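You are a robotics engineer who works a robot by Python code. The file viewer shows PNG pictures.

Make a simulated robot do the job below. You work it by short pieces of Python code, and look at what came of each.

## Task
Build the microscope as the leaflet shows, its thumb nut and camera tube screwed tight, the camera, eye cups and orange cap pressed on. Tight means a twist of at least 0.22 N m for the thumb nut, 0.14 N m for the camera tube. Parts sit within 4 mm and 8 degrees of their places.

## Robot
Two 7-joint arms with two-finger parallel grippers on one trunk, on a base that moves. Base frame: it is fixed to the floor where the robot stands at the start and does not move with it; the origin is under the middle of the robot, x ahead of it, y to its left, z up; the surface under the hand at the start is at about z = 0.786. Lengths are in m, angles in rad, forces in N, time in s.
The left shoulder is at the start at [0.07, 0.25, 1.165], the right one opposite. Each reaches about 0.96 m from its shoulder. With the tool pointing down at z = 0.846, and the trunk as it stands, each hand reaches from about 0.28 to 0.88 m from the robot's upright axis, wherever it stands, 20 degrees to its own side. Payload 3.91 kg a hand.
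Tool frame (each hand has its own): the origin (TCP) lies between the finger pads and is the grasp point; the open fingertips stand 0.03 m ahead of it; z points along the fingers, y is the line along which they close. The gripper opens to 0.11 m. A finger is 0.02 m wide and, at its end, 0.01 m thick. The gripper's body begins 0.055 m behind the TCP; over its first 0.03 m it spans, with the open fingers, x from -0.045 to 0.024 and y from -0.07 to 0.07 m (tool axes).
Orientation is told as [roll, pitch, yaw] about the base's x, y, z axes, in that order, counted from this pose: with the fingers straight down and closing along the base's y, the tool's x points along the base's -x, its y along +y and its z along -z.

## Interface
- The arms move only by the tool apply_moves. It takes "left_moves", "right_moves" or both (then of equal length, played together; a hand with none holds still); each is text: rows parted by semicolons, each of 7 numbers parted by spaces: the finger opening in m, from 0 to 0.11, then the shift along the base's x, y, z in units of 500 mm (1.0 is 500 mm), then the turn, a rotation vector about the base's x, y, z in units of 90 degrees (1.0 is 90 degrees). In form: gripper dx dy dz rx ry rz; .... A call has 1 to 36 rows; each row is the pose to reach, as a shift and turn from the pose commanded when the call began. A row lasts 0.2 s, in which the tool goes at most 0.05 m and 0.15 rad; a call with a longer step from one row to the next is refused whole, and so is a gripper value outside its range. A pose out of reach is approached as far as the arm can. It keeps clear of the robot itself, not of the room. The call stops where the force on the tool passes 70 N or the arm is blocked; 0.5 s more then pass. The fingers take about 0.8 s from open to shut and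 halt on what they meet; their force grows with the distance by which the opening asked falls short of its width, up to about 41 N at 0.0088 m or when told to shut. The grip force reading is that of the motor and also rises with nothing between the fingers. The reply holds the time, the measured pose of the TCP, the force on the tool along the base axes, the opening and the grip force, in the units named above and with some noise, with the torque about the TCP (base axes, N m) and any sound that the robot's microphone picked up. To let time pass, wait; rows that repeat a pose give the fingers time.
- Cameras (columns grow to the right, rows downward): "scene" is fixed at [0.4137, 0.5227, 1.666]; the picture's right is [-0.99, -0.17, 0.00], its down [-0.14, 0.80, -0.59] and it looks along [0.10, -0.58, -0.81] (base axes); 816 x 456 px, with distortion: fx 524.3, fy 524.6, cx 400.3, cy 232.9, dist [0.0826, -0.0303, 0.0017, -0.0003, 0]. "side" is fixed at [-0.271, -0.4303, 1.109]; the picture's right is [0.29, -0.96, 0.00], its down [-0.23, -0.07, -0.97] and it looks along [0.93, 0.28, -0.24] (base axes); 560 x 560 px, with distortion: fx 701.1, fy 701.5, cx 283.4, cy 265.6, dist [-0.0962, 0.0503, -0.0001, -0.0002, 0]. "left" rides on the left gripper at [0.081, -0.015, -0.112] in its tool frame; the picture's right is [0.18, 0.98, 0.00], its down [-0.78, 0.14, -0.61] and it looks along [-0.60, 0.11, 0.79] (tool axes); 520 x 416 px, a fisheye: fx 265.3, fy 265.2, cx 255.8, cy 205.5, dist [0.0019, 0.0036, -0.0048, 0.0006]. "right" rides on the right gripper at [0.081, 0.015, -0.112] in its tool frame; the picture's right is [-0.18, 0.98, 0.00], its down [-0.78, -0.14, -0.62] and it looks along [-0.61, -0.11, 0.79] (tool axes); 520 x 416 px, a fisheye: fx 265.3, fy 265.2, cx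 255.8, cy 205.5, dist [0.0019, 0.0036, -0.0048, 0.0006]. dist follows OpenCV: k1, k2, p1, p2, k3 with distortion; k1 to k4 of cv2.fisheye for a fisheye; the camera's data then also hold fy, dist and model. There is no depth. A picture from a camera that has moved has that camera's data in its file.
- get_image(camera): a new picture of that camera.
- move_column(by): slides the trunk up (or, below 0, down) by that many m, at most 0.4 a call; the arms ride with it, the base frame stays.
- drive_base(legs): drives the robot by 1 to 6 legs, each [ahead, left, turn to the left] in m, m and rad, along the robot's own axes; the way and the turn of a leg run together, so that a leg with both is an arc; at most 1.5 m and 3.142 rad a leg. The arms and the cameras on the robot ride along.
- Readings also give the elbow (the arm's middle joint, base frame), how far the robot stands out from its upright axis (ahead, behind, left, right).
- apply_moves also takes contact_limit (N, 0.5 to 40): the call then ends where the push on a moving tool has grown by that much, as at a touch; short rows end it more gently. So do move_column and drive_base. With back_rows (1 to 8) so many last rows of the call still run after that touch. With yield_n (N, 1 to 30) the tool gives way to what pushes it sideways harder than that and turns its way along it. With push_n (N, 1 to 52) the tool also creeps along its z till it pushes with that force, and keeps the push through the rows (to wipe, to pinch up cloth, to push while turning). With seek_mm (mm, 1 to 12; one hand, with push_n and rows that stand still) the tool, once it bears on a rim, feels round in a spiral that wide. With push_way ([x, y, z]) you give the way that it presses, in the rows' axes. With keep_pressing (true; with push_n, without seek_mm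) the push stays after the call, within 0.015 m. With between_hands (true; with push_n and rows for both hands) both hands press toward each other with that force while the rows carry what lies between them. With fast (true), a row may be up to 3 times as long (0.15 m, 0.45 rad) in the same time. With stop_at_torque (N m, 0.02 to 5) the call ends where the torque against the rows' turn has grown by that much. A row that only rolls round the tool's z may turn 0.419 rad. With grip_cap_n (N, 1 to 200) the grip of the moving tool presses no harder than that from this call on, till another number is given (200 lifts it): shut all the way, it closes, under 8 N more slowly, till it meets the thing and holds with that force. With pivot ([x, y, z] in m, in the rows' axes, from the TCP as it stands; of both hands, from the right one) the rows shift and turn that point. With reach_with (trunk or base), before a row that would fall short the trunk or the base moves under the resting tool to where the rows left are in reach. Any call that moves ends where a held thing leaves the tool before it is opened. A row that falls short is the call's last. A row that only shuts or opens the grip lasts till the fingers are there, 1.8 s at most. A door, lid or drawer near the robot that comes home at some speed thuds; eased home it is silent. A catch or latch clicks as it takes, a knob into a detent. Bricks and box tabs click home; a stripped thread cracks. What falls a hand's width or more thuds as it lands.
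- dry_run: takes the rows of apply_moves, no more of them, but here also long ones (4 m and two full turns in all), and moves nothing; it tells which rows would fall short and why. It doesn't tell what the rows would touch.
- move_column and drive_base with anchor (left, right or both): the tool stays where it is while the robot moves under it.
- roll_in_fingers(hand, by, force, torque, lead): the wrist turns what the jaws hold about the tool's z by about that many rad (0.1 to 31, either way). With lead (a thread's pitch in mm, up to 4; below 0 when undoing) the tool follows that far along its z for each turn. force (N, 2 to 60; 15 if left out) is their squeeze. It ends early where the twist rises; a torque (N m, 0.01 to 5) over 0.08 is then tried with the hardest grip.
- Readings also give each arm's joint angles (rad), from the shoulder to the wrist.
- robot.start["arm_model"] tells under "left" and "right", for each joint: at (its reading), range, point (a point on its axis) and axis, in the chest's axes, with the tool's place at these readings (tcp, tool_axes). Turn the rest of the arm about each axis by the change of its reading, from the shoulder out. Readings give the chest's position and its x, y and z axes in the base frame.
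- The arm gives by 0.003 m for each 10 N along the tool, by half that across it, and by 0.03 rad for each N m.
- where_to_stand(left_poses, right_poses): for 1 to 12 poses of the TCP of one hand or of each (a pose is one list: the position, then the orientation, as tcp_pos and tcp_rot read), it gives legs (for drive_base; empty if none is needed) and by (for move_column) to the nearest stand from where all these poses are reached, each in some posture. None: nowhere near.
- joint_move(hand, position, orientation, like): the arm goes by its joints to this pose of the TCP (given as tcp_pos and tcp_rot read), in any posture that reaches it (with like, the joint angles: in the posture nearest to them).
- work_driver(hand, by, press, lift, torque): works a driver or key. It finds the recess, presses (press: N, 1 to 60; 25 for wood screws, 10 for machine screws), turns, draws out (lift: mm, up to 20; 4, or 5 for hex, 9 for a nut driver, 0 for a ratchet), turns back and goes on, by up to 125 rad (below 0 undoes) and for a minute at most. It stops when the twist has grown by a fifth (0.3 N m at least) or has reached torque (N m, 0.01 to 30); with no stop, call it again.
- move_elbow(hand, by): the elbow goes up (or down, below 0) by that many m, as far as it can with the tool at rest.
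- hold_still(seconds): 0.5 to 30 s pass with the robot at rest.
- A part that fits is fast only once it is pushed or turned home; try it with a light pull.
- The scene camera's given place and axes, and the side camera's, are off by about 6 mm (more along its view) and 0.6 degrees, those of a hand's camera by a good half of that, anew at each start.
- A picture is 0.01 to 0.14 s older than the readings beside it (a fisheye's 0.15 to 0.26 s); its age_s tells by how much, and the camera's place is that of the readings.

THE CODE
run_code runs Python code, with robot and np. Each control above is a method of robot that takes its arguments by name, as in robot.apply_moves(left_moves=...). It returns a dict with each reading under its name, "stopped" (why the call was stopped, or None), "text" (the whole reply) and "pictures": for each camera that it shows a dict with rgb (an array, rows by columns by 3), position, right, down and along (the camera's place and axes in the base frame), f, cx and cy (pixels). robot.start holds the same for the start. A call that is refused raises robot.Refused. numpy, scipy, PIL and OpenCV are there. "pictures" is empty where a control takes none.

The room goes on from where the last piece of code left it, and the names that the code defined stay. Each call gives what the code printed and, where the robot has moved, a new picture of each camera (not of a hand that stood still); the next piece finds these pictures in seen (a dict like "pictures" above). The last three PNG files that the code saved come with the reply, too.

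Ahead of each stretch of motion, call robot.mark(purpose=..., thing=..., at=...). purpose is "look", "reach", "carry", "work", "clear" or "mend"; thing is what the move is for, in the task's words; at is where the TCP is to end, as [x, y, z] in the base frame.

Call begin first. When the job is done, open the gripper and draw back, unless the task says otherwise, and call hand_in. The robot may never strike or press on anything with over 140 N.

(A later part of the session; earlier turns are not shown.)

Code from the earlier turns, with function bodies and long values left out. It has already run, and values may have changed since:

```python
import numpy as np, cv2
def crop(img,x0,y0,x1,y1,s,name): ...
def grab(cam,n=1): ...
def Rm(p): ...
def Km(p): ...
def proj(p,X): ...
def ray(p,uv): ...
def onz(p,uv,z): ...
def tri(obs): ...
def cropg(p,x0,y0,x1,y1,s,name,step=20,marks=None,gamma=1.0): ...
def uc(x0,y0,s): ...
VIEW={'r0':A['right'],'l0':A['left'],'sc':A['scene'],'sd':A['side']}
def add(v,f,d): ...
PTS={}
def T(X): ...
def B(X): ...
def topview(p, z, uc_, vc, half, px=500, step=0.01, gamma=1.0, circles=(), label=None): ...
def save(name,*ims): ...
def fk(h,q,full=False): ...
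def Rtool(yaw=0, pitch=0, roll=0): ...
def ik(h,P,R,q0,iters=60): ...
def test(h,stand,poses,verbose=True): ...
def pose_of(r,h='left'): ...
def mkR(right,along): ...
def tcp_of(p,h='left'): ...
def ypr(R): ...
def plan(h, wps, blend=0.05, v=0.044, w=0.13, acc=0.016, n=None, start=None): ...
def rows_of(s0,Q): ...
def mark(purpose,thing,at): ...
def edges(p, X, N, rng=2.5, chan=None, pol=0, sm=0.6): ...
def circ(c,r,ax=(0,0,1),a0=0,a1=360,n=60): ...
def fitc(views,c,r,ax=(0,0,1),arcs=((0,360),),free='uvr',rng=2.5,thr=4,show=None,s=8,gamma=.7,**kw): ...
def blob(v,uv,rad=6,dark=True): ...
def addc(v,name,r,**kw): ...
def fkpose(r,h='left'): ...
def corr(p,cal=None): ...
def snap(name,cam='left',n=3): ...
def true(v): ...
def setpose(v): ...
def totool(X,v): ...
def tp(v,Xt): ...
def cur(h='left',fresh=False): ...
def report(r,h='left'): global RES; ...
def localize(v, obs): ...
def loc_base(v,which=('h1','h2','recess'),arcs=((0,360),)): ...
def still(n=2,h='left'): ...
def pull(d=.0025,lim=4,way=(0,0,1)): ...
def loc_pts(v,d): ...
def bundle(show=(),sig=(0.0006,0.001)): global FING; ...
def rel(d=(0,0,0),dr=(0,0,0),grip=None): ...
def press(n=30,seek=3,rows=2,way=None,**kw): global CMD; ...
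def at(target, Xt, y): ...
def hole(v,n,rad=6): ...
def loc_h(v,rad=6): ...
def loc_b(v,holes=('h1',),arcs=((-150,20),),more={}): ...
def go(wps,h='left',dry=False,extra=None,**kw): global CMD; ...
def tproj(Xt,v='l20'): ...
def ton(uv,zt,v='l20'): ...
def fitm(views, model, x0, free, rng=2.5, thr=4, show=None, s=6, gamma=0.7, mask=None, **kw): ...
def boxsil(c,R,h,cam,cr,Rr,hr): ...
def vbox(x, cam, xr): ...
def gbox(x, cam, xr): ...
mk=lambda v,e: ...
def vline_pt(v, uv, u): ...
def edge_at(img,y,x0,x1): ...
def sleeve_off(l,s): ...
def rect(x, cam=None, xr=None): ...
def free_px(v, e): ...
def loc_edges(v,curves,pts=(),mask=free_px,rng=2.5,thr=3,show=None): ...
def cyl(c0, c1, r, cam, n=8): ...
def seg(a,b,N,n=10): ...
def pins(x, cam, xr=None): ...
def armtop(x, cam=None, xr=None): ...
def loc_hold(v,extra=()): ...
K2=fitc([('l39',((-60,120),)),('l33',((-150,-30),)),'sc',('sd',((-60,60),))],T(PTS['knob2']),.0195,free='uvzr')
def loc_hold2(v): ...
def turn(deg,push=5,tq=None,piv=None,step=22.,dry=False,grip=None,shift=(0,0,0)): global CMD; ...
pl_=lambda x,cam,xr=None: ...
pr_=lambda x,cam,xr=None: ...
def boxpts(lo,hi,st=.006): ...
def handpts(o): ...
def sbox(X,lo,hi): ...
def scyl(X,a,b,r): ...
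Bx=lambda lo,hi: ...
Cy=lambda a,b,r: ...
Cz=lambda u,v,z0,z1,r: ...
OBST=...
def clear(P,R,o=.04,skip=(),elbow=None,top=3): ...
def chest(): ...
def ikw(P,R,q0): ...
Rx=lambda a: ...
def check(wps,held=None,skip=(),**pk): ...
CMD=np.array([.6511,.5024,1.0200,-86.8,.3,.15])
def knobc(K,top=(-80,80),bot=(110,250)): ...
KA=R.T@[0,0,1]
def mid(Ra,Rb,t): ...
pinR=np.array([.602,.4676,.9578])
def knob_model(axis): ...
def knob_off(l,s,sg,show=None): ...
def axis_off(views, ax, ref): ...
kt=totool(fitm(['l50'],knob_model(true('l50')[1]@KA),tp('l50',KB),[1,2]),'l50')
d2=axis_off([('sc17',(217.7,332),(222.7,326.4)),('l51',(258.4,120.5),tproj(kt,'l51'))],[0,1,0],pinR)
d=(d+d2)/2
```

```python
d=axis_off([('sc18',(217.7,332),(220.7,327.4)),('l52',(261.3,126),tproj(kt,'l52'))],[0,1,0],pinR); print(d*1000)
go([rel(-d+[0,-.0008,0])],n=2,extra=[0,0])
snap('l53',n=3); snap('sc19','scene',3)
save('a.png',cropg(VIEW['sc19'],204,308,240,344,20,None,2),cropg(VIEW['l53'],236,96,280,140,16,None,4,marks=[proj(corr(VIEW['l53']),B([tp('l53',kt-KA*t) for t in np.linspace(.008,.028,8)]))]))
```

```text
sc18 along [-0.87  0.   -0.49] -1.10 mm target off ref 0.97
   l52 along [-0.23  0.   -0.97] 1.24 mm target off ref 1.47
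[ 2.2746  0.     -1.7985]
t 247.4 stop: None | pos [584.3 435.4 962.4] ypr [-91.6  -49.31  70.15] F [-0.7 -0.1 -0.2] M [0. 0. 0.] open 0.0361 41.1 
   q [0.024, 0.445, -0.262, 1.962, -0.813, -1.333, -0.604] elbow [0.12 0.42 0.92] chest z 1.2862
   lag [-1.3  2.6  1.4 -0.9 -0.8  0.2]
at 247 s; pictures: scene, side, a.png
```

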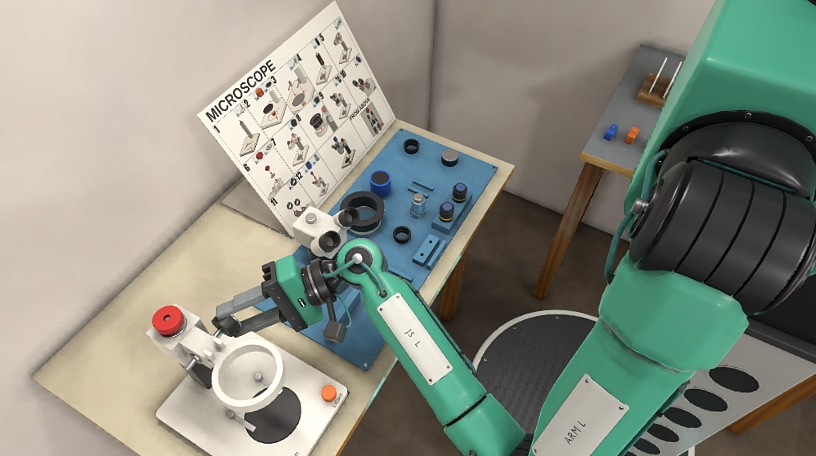

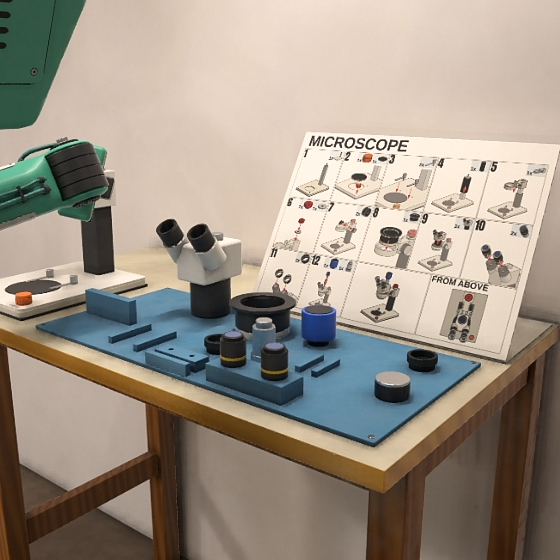

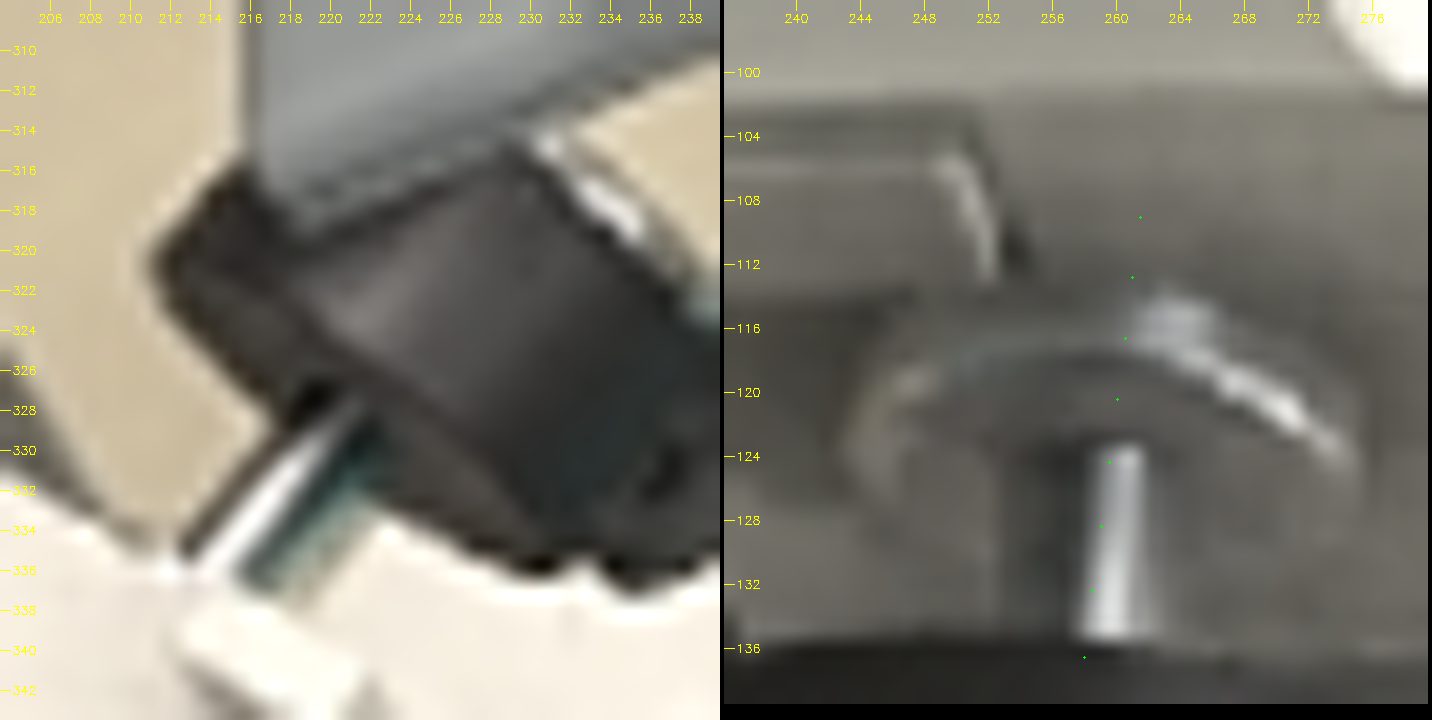

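```python
mark('work','focus knob',rel((0,.018,0)))
go([rel((0,.022,0))],contact_limit=8,v=.004)
snap('l54'); print(tp('l54',kt)*1000); snap('sc20','scene',3)
save('a.png',cropg(VIEW['l54'],190,90,340,200,5,None,20),cropg(VIEW['sc20'],180,300,250,370,8,None,10))
```

```text
t 249.4 stop: stopped in row 6 (left hand): the force on the tool changed by as much as was asked; the commanded pose now lies on the row's line, as far along as the tool got | pos [584.5 451.3 962.3] ypr [-91.54 -48.55  70.04] F [ 0.7 -3.9 -1.6] M [-0.07 -0.02 -0.05] open 0.0361 40.7 
   q [0.01, 0.473, -0.23, 1.963, -0.773, -1.304, -0.602] elbow [0.12 0.44 0.93] chest z 1.2862
   > stopped in row 6 (left hand): the force on the tool changed by as much as was asked; the commanded pose now lies on the row's line, as far along as the tool got
[599.9248 483.6698 956.7622]
at 249 s; pictures: scene, left, side, a.png
```

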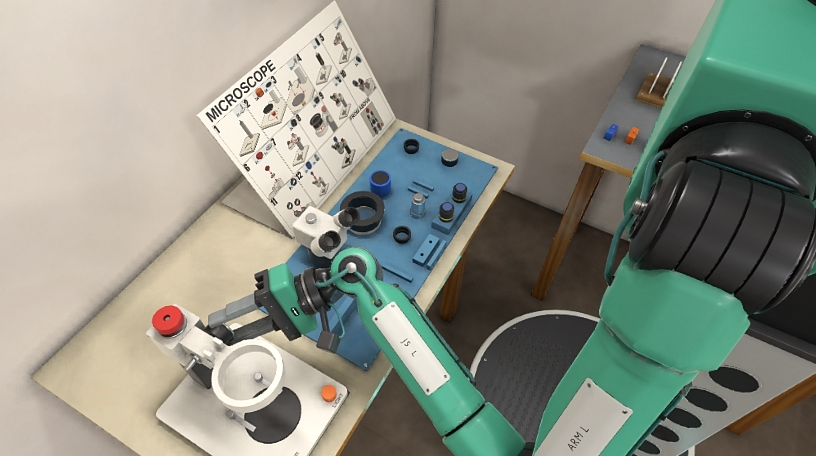

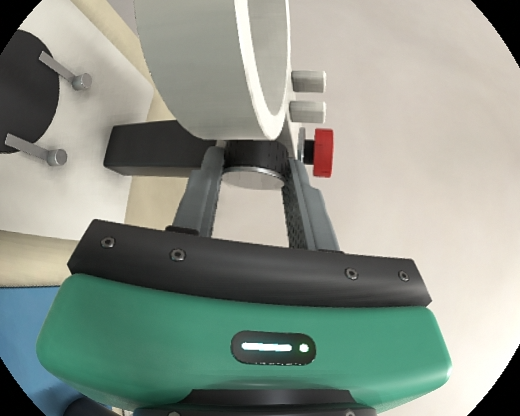

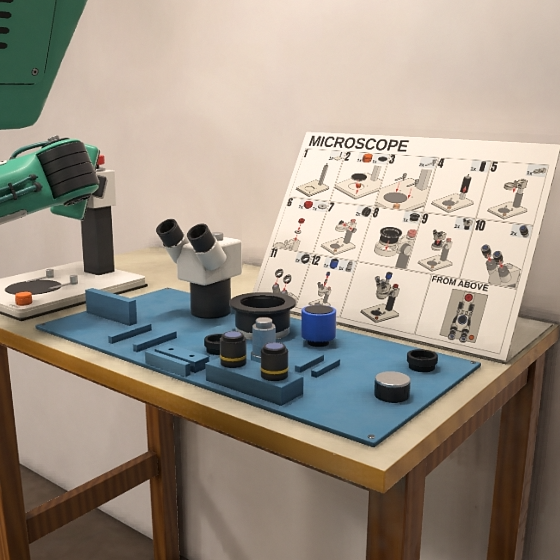

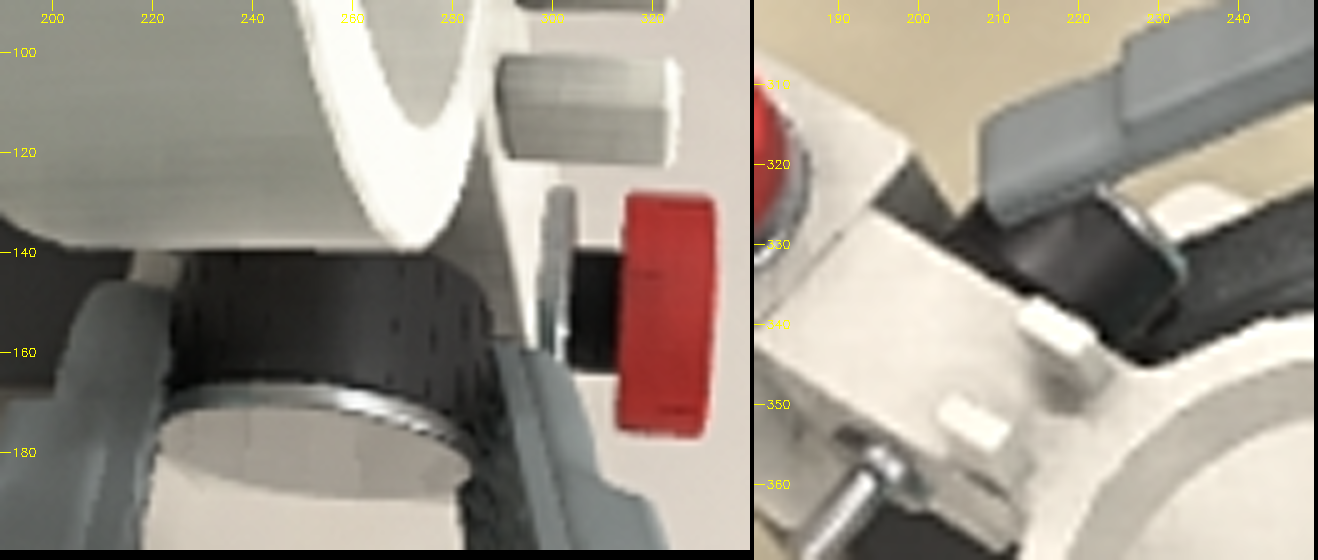

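```python
OBST['knobR']=Cy([.602,.4846,.957],[.602,.463,.957],.019)
Rc=Rtool(*CMD[3:]); back=rel(Rc@[0,0,-.06],grip=.048)
mark('clear','focus knob',back)
go([rel((0,-.0005,0),grip=.046)],n=1)
Yk=(-5,42,0); tgk=at([K2[0],K2[1],.7856+.0145],[0,0,.0245],Yk); Rb=Rtool(*Yk)
wps=[back,np.r_[.49,.15,1.0,mid(Rc,Rb,.5),.05],np.r_[tgk+[0,.01,.11,0,0,0],.05],np.r_[tgk+[0,0,.06,0,0,0],.05],np.r_[tgk+[0,0,.025,0,0,0],.05]]
pk=dict(blend=[.02,.1,.05,.01],acc=.012)
check(wps,**pk)
mark('reach','focus knob',tgk)
go(wps,extra=[.05],**pk)
snap('l55'); snap('sc21','scene',3); snap('sd21','side',3)
loc_edges('l55',knobc(K2,(-90,60),(120,230)),[(T(PTS['sA']),blob('l55',proj(corr(VIEW['l55']),PTS['sA'])[0],8,False))][:0],mask=lambda v,e:np.ones(len(e),bool),rng=4,show='b.png')
save('a.png',cropg(VIEW['sd21'],30,140,150,230,7,None,10),cropg(VIEW['sc21'],170,290,270,380,7,None,10))
```

```text
t 250.6 stop: None | pos [584.6 451.  962.1] ypr [-91.28 -48.8   69.94] F [-0.4 -0.4 -0.7] M [-0.02 -0.01 -0.01] open 0.0463 0.0 
   q [0.016, 0.468, -0.232, 1.96, -0.778, -1.312, -0.606] elbow [0.12 0.43 0.93] chest z 1.2866
   lag [-0.9  0.2  1.  -0.6 -0.3 -0.1]
20 rows, joint margin 0.21 [(4, 'finger', 'knobR', 0), (10, 'finger', 'k2', 19), (13, 'finger', 'arm', 0), (25, 'finger', 'ring', 1), (29, 'finger', 'table', 19), (38, 'body', 'ep1', 18), (49, 'finger', 'tL', 5)] end q [ 0.8 -0.  -1.6  1.5  0.  -1.5  1.5]
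t 255.3 stop: None | pos [ 518.6 -155.6  846.1] ypr [-4.7  42.21  0.25] F [-0.6 -0.3 -0.3] M [-0.02 -0.02 -0.02] open 0.0493 0.0 
   q [0.386, -0.113, -1.169, 1.552, -0.342, -1.459, 1.089] elbow [0.25 0.19 0.92] chest z 1.2872
   lag [ 2.5 -0.7  2.8  0.3  0.2  0.3]
loc l55 [ 518.6 -155.5  848.1] [-4.7  42.22  0.21] n 50 med 0.11
at 255 s; pictures: scene, left, side, b.png, a.png
```

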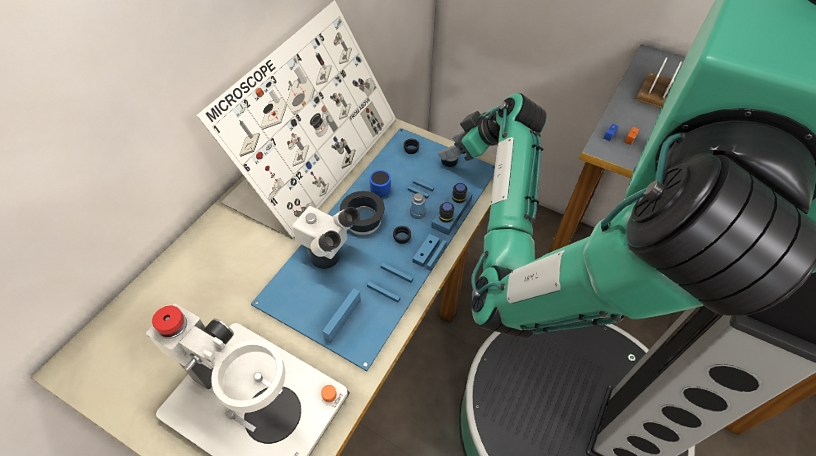

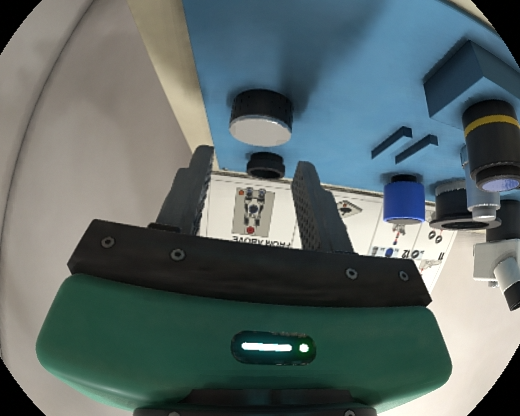

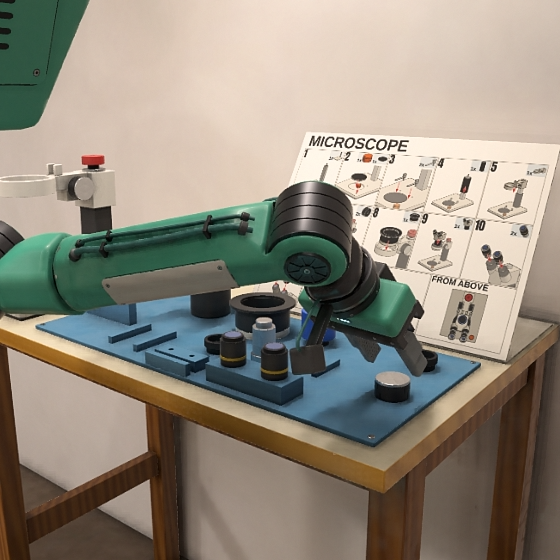

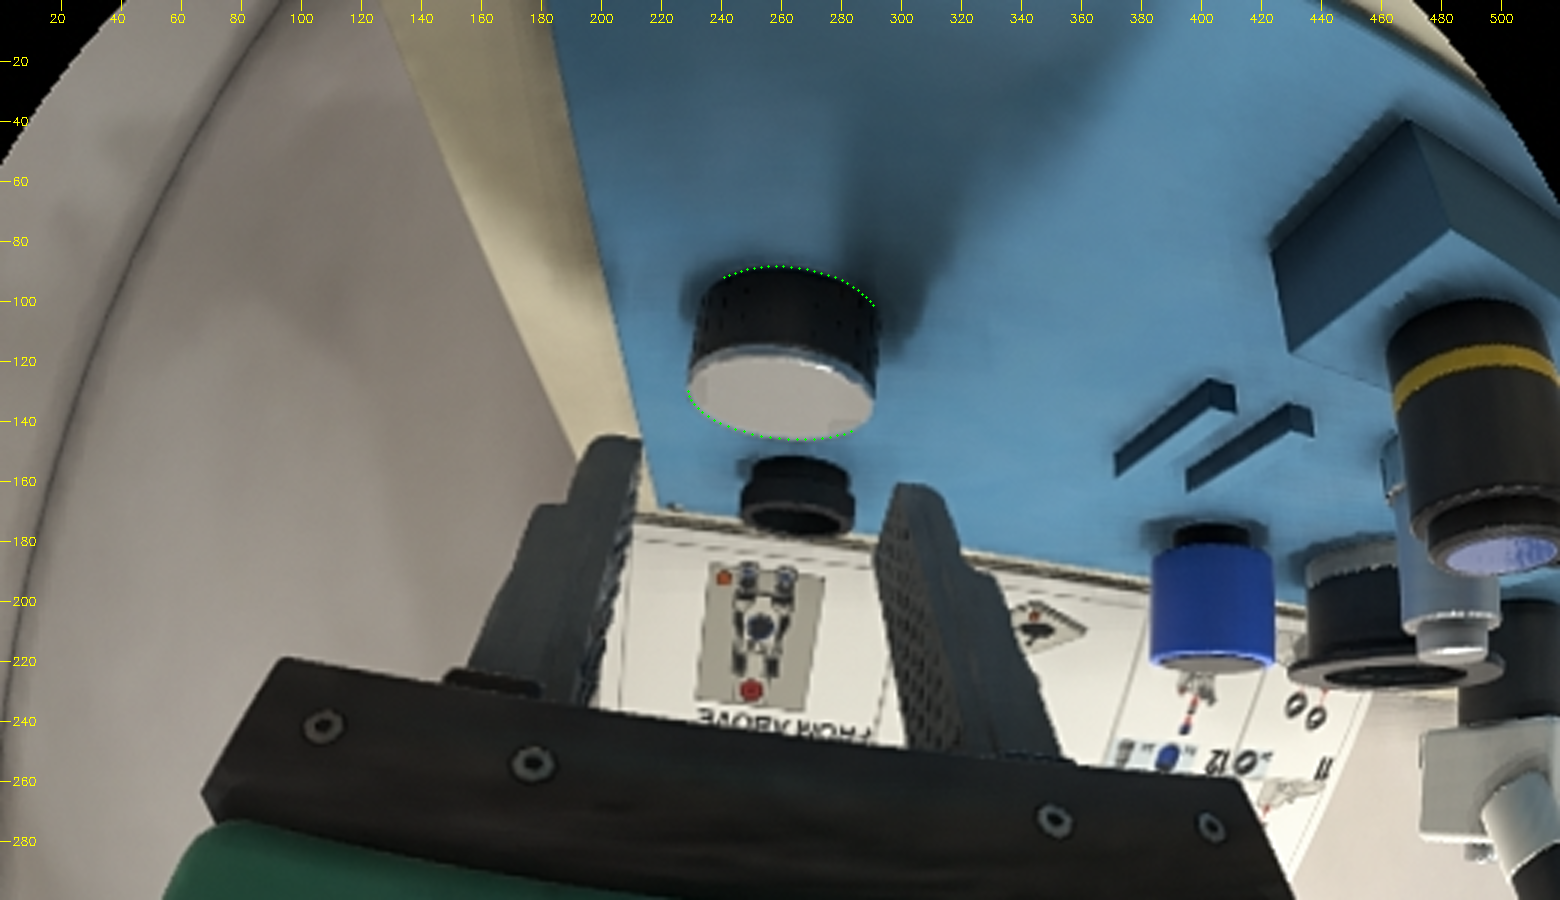

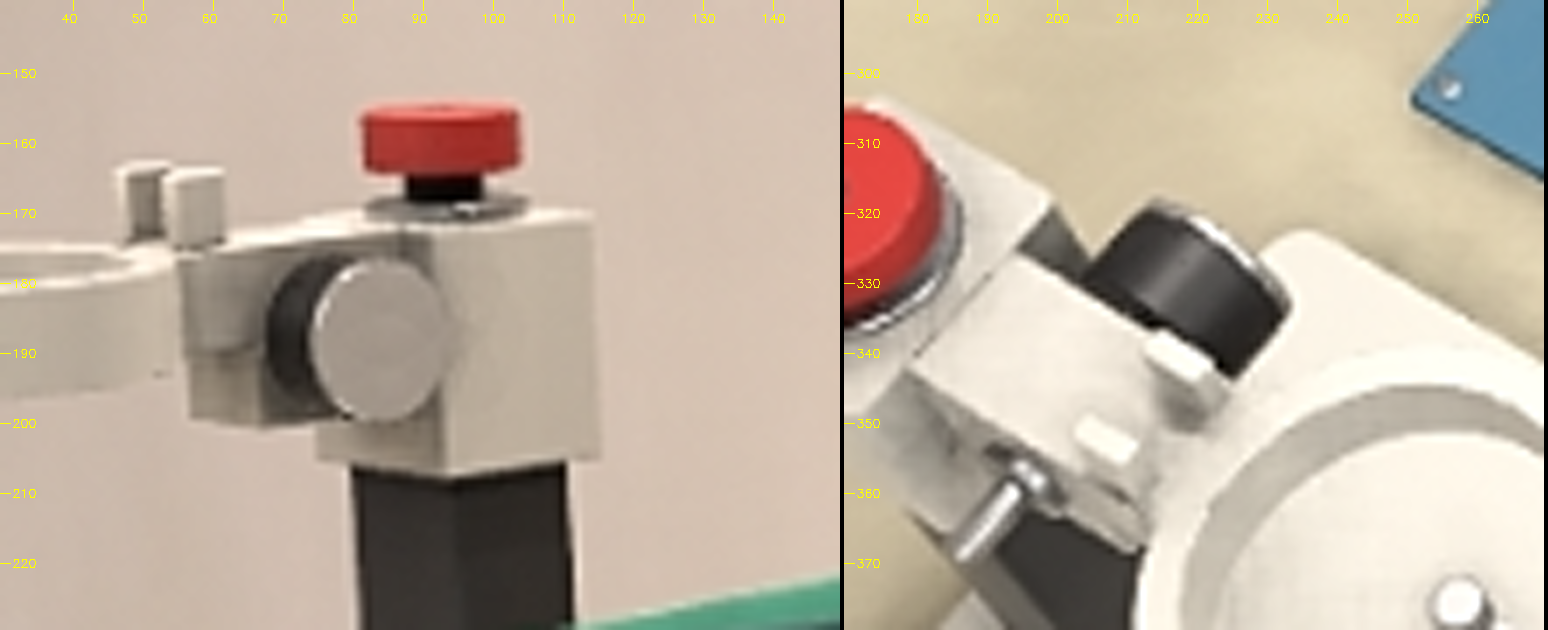

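```python
go([np.r_[tgk+[-.0005,-.0005,-.0005,0,0,0],.047]],acc=.008,extra=[.047,0.0])
snap('l56')
loc_edges('l56',knobc(K2,(-70,50),(130,220)),mask=lambda v,e:np.ones(len(e),bool),rng=4)
P,R=true('l56'); KB=totool([K2[0],K2[1],.7857],'l56'); KA=R.T@[0,0,1]; y0=ypr(R); print(KB*1000,KA)
del OBST['k2']
RkL=Rx(-90)@Rtool(20,y0[1],y0[2]); pinL=np.array([.6012,.5376,.9572])
tg=at(pinL+[0,.009,0],KB,ypr(RkL)); print(tg)
Ra=Rtool(*CMD[3:])
wps=[rel((0,0,.11))[:6],np.r_[.50,.20,1.08,mid(Ra,RkL,.3)],np.r_[.53,.56,1.10,mid(Ra,RkL,.8)],tg+[-.005,.04,.01,0,0,0],tg]
pk=dict(blend=[.06,.1,.08,.02],acc=.011)
held=np.vstack([circ(KB+KA*h,.019,KA,n=16)[0] for h in(0,.021)])
check(wps,held=held,**pk)
go(wps,dry=True,**pk);
```

```text
t 256.8 stop: None | pos [ 516.7 -155.1  818.8] ypr [-4.81 41.94  0.31] F [ 0.6 -0.1  0.2] M [0. 0. 0.] open 0.0371 41.1 
   q [0.367, -0.11, -1.175, 1.496, -0.358, -1.403, 1.114] elbow [0.25 0.2  0.92] chest z 1.2872
   lag [ 1.2  0.4  1.   0.2 -0.1  0.3]
loc l56 [ 516.5 -155.   818.5] [-4.75 41.92  0.32] n 50 med 0.15
[10.0072 -0.2033 35.0428] [-0.6681  0.0057 -0.7441]
[  0.5862   0.5794   0.9626  89.0603 -47.193  -69.9975]
row 21 ik err 0.07183618543984464
27 rows, joint margin 0.00 [(10, 'held', 'table', 0), (14, 'finger', 'table', 0), (17, 'held', 'block', 26), (18, 'body', 'ep1', 0), (26, 'held', 'arm', 26), (28, 'finger', 'block', 26), (30, 'finger', 'arm', 26)] end q [ 0.1  0.9  0.1  1.2  2.2 -1.2  0.3]
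27 rows; every row is in reach
at 257 s; pictures: scene, left, side
```

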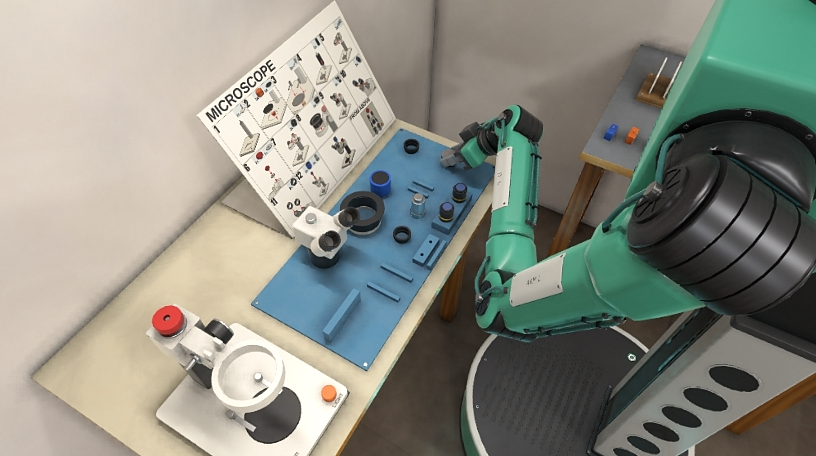

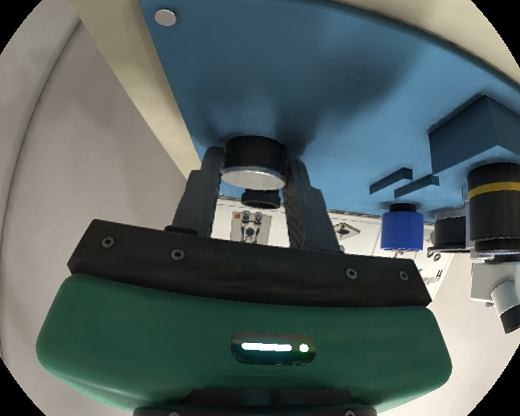

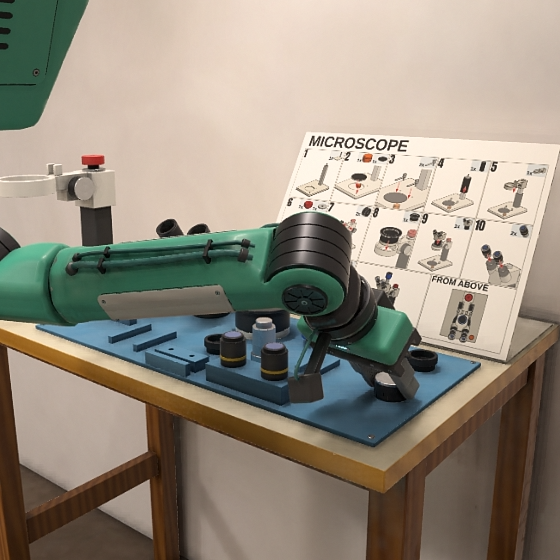

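```python
s0,Q=plan('left',wps,start=CMD,**pk); q=np.array(RES['left_joint angles']); print(np.round(q,2))
for i,x in enumerate(Q):
    q,e,m,el=ikw(x[:3],Rtool(*x[3:6]),q); print(i,np.round(x[:3],3),np.round(x[3:6]),np.round(q,2),round(e,4),np.round(el,2))
```

```text
[ 0.37 -0.11 -1.18  1.5  -0.36 -1.4   1.11]
0 [ 0.516 -0.155  0.829] [-5. 42.  0.] [ 0.59 -0.05 -1.41  1.51 -0.14 -1.47  1.34] 0.0 [0.32 0.22 0.96]
1 [ 0.516 -0.155  0.85 ] [-5. 42.  0.] [ 0.68 -0.04 -1.48  1.56 -0.04 -1.52  1.41] 0.0 [0.35 0.22 0.98]
2 [ 0.516 -0.155  0.882] [-5. 42. -0.] [ 0.8  -0.03 -1.54  1.62  0.07 -1.58  1.47] 0.0 [0.38 0.23 1.01]
3 [ 0.515 -0.14   0.922] [-5. 42. -1.] [ 1.01  0.   -1.66  1.73  0.27 -1.62  1.65] 0.0 [0.44 0.24 1.07]
4 [ 0.513 -0.107  0.948] [-4. 41. -4.] [ 1.26  0.06 -1.84  1.86  0.48 -1.54  1.9 ] 0.0 [0.48 0.26 1.16]
5 [ 0.512 -0.068  0.965] [-3. 41. -7.] [ 1.4   0.14 -1.93  1.99  0.54 -1.46  2.04] 0.0 [0.49 0.3  1.22]
6 [ 0.51  -0.028  0.982] [ -2.  40. -10.] [ 1.46  0.25 -1.95  2.1   0.54 -1.41  2.09] 0.0 [0.49 0.34 1.24]
7 [0.508 0.011 0.999] [ -2.  39. -12.] [ 1.49  0.38 -1.95  2.2   0.53 -1.37  2.1 ] 0.0 [0.47 0.39 1.25]
8 [0.507 0.051 1.016] [ -1.  39. -15.] [ 1.52  0.52 -1.94  2.28  0.52 -1.3   2.09] 0.0 [0.45 0.44 1.26]
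9 [0.505 0.09  1.033] [ -0.  38. -18.] [ 1.55  0.67 -1.94  2.36  0.52 -1.22  2.07] 0.0 [0.42 0.49 1.27]
10 [0.503 0.13  1.049] [  1.  38. -21.] [ 1.59  0.83 -1.95  2.41  0.54 -1.12  2.02] 0.0 [0.38 0.54 1.29]
11 [0.503 0.17  1.063] [  3.  36. -25.] [ 1.63  1.   -1.95  2.44  0.6  -1.    1.95] 0.0 [0.33 0.58 1.3 ]
12 [0.503 0.212 1.074] [  5.  34. -29.] [ 1.67  1.16 -1.97  2.44  0.7  -0.86  1.84] 0.0 [0.27 0.62 1.3 ]
13 [0.505 0.254 1.081] [  8.  31. -33.] [ 1.7   1.32 -1.97  2.41  0.88 -0.74  1.67] 0.0 [0.21 0.64 1.3 ]
14 [0.508 0.297 1.085] [ 13.  27. -37.] [ 1.72  1.45 -1.97  2.35  1.12 -0.64  1.45] 0.0 [0.16 0.65 1.29]
15 [0.512 0.34  1.088] [ 17.  23. -42.] [ 1.74  1.55 -1.97  2.27  1.42 -0.58  1.18] 0.0 [0.12 0.65 1.29]
16 [0.515 0.382 1.09 ] [ 22.  18. -46.] [ 1.74  1.63 -1.96  2.17  1.74 -0.57  0.88] 0.0 [0.09 0.66 1.28]
17 [0.519 0.425 1.093] [ 26.  14. -51.] [ 1.75  1.68 -1.97  2.07  2.04 -0.6   0.61] 0.0 [0.07 0.65 1.28]
18 [0.522 0.468 1.095] [ 31.  10. -56.] [ 1.76  1.71 -1.98  1.95  2.31 -0.66  0.38] 0.0 [0.06 0.65 1.27]
19 [0.527 0.51  1.095] [ 36.   5. -60.] [ 1.82  1.71 -2.05  1.82  2.52 -0.75  0.2 ] 0.0 [0.06 0.65 1.27]
20 [0.536 0.55  1.081] [ 45.  -4. -64.] [ 1.79  1.67 -2.09  1.66  2.76 -0.83  0.03] 0.0 [0.07 0.65 1.27]
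21 [0.548 0.58  1.054] [ 58. -17. -67.] [ 1.58  1.59 -2.02  1.49  2.86 -0.91 -0.15] 0.0718 [0.1  0.66 1.28]
22 [0.563 0.598 1.018] [ 72. -30. -68.] [ 0.01  1.39 -0.34  1.33  2.86 -1.01 -0.03] 0.0019 [0.11 0.65 1.21]
23 [0.575 0.612 0.989] [ 83. -41. -69.] [ 0.06  0.98  0.14  1.18  2.26 -1.28  0.26] 0.0 [0.13 0.59 1.07]
24 [0.583 0.604 0.969] [ 89. -47. -70.] [ 0.09  0.94  0.11  1.13  2.26 -1.28  0.24] 0.0 [0.14 0.58 1.06]
25 [0.585 0.588 0.965] [ 89. -47. -70.] [ 0.07  0.92  0.11  1.18  2.25 -1.25  0.25] 0.0 [0.13 0.58 1.05]
26 [0.586 0.579 0.963] [ 89. -47. -70.] [ 0.06  0.91  0.11  1.2   2.25 -1.23  0.26] 0.0 [0.13 0.57 1.05]
at 257 s; pictures: none, as the robot has not moved
```

```python
mark('carry','focus knob',tg)
r=go(wps,extra=[0,0],**pk)
snap('l57'); snap('sc22','scene'); snap('sd22','side')
```

```text
t 262.7 stop: None | pos [584.6 579.8 962.9] ypr [ 88.39 -46.19 -69.84] F [ 0.2  0.4 -0.5] M [ 0.   -0.01  0.  ] open 0.0371 41.5 
   q [0.243, 0.531, 0.632, 1.234, 1.602, -1.639, 0.428] elbow [0.19 0.47 0.96] chest z 1.2859
   lag [-1.6  0.5  0.2 -0.7  1.   0.2]
at 263 s; pictures: scene, left, side
```

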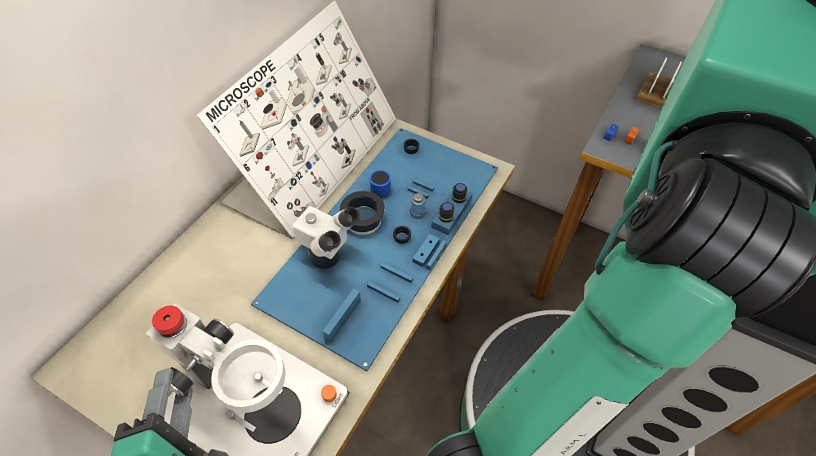

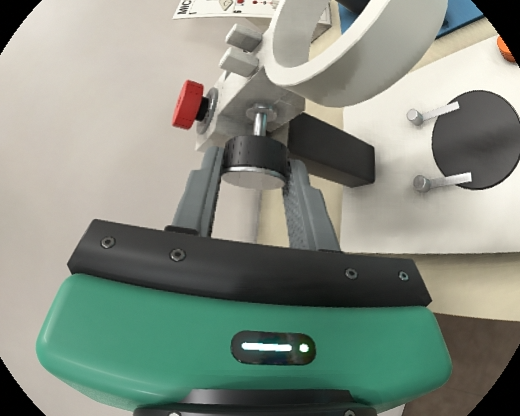

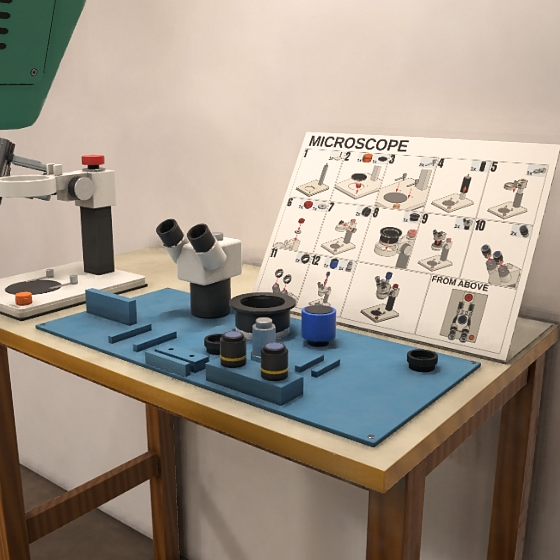

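```python
pin_pts=np.array([[.6012,v,.9572] for v in (.5206,.5376,.5466,.5674)])
m=proj(corr(VIEW['l57']),B(pin_pts)); print(m)
kk=np.array([tproj(KB,'l57'),tproj(KB-KA*0.0208,'l57'),tproj(KB+KA*0.0208,'l57')]); print(kk, KA, KB)
cropg(VIEW['l57'],205,90,315,200,8,'a.png',10,marks=[m,kk],gamma=.7)
ms=proj(corr(VIEW['sc22']),B(pin_pts)); print(ms)
cropg(VIEW['sc22'],140,320,240,420,8,'b.png',10,marks=[ms],gamma=.7)
```

```text
[[259.9603 111.7651]
 [257.091  135.0562]
 [255.4831 148.2453]
 [251.5651 180.8063]]
[[256.5413 148.4437]
 [260.2435 118.7238]
 [252.5193 181.2284]] [-0.6681  0.0057 -0.7441] [ 0.01   -0.0002  0.035 ]
[[194.6775 358.433 ]
 [185.7663 368.6475]
 [180.9482 374.1684]
 [169.5365 387.2401]]
at 263 s; pictures: a.png, b.png
```

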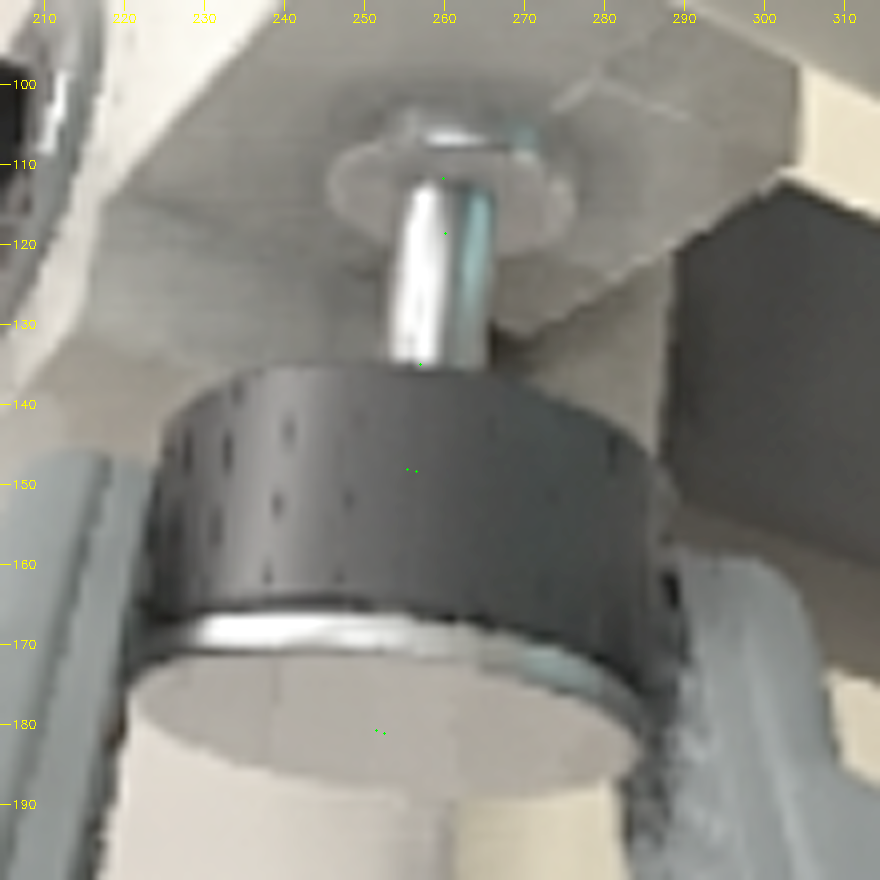

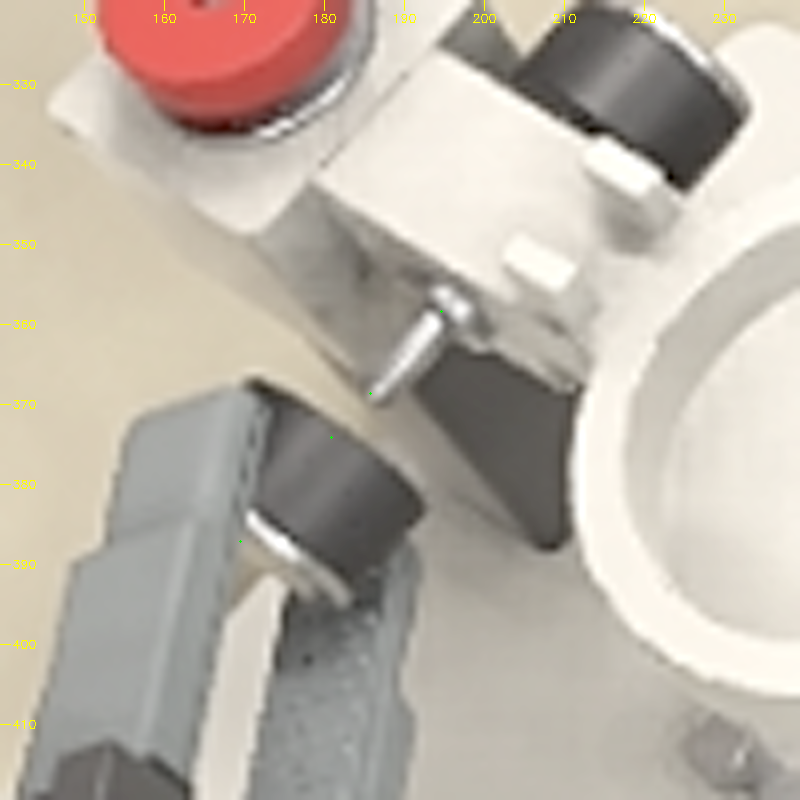

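```python
def pin_m(x,cam,xr): return cyl([x[0],.5255,x[1]],[x[0],.5355,x[1]],x[2],cam,10)
xp=fitm(['l57','sc22'],pin_m,[.6012,.9565,.004],[0,1],rng=2.5,show='a.png',s=14)
axk=Rtool(*cur()[3:6])@KA; print(axk)
c0=tp('l57',KB); print(c0)
def knob_m(x,cam,xr):
    ax=-axk; c=x[:3]; d=cam-xr[:3]; e1=np.array([1.,0,0])-ax*ax[0]; e1/=np.linalg.norm(e1); e2=np.cross(ax,e1); a=np.degrees(np.arctan2(d@e2,d@e1))
    return [circ(c,.0186,ax,a-55,a+55,25),circ(c+ax*.0208,.0176,ax,a+120,a+240,25)]+cyl(c+ax*.002,c+ax*.012,.0188,cam,6)
xk=fitm(['l57','sc22'],knob_m,c0,[0,1,2],rng=2.5,show='b.png',s=10)
```

```text
model [605.33 953.69   4.  ] n 31 med res 0.10
[-0.0045  1.      0.0058]
[0.5998 0.5472 0.9572]
model [601.47 546.22 957.01] n 93 med res 0.30
at 263 s; pictures: a.png, b.png
```

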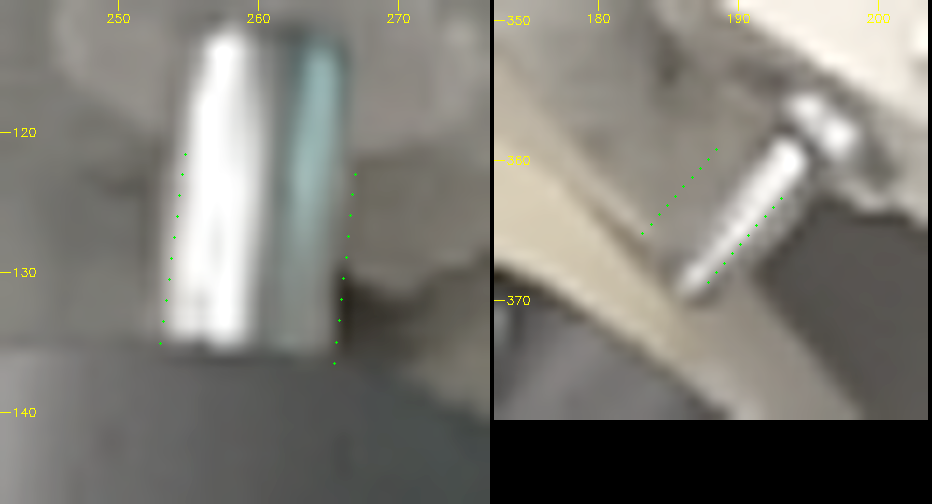

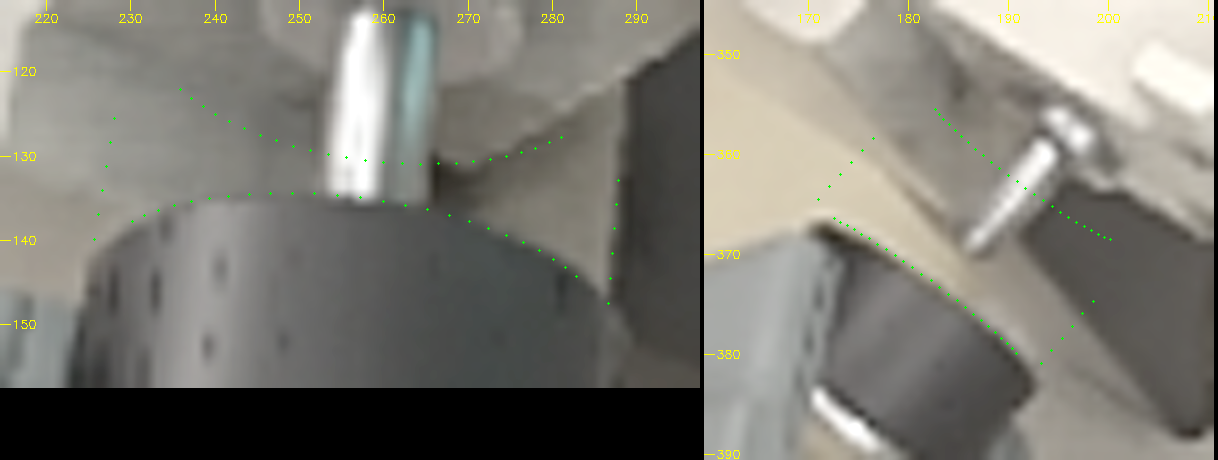

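```python
def knob_m(x,cam,xr):
    ax=axk; c=x[:3]; d=cam-xr[:3]; e1=np.array([1.,0,0])-ax*ax[0]; e1/=np.linalg.norm(e1); e2=np.cross(ax,e1); a=np.degrees(np.arctan2(d@e2,d@e1))
    return [circ(c,.0186,ax,a-55,a+55,25),circ(c+ax*.0208,.0182,ax,a+120,a+240,25)]+cyl(c+ax*.002,c+ax*.012,.0188,cam,6)
xk=fitm(['l57','sc22'],knob_m,c0,[0,1,2],rng=2.5,show='b.png',s=10)
xk1=fitm(['l57'],knob_m,c0,[1,2],rng=2.5)
xk2=fitm(['sc22'],knob_m,c0,[0,1],rng=2.5)
xp1=fitm(['l57'],pin_m,[.6012,.9565,.004],[1],rng=2.5)
q=corr(VIEW['sc22']); cam=T(q['position'])
ims=[]
for u in (.5995,.6005,.6015):
    ims.append(cropg(VIEW['sc22'],178,350,206,376,14,None,5,marks=[proj(q,B(X)) for X,N in cyl([u,.5225,.9565],[u,.5375,.9565],.004,cam,10)+[circ([u,.5206,.9565],.0095,(0,1,0),n=40)]],gamma=1))
save('a.png',*ims)
```

```text
model [600.32 546.79 957.29] n 109 med res 0.30
model [599.76 547.08 957.37] n 56 med res 0.27
model [599.05 546.49 957.17] n 55 med res 0.11
model [601.2  955.53   4.  ] n 14 med res 0.10
at 263 s; pictures: b.png, a.png
```

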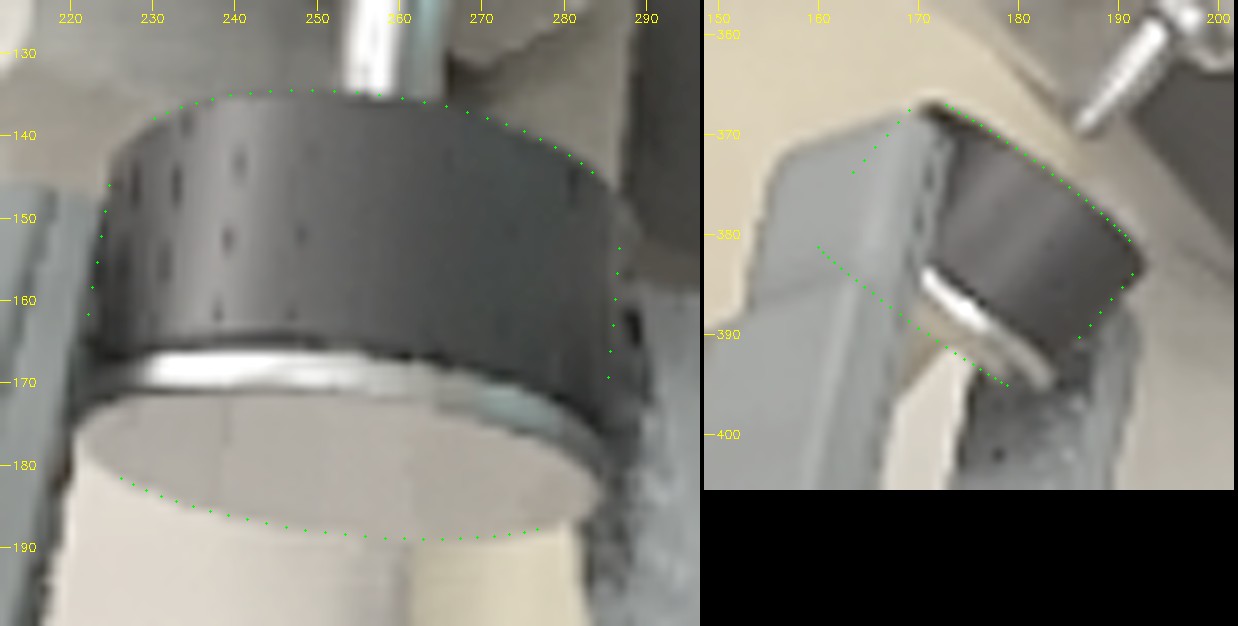

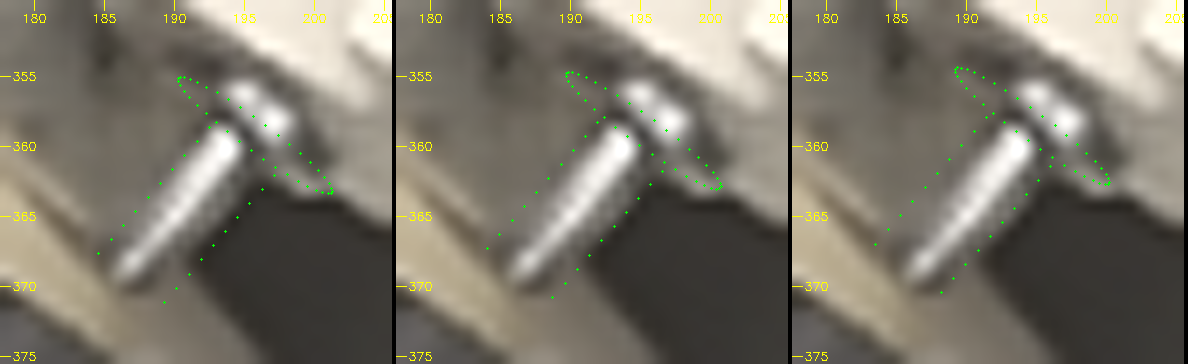

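```python
t2=CMD+np.r_[.0007,-.0068,-.0018,0,0,0]
mark('carry','focus knob',t2+np.r_[0,-.0192,0,0,0,0])
r=go([t2],v=.004,extra=[0])
snap('l58'); snap('sc23','scene')
axk=Rtool(*cur()[3:6])@KA; c0=tp('l58',KB); print(axk,c0)
xk1=fitm(['l58'],knob_m,c0,[1,2],rng=2.5,show='b.png',s=10)
def pin_m(x,cam,xr): return cyl([x[0],.5225,x[1]],[x[0],.5285,x[1]],x[2],cam,10)
xp1=fitm(['l58'],pin_m,[c0[0],.9555,.004],[1],rng=2.5,show='a.png',s=14)
xk2=fitm(['sc23'],knob_m,c0,[0,1],rng=2.5,show='c.png',s=14)
```

```text
t 263.4 stop: None | pos [587.3 573.2 960.8] ypr [ 88.4  -46.2  -69.89] F [ 0.5 -0.  -0.8] M [-0.01 -0.    0.02] open 0.0371 41.4 
   q [0.241, 0.522, 0.627, 1.246, 1.597, -1.632, 0.431] elbow [0.19 0.47 0.96] chest z 1.2859
   lag [ 0.4  0.6 -0.  -0.7  1.   0.1]
[-0.0047  1.      0.005 ] [0.6024 0.5405 0.9552]
model [602.4  540.48 955.42] n 59 med res 0.22
model [602.4  954.73   4.  ] n 15 med res 0.30
model [601.7  541.76 955.19] n 53 med res 0.20
at 263 s; pictures: scene, left, side, b.png, a.png, c.png
```

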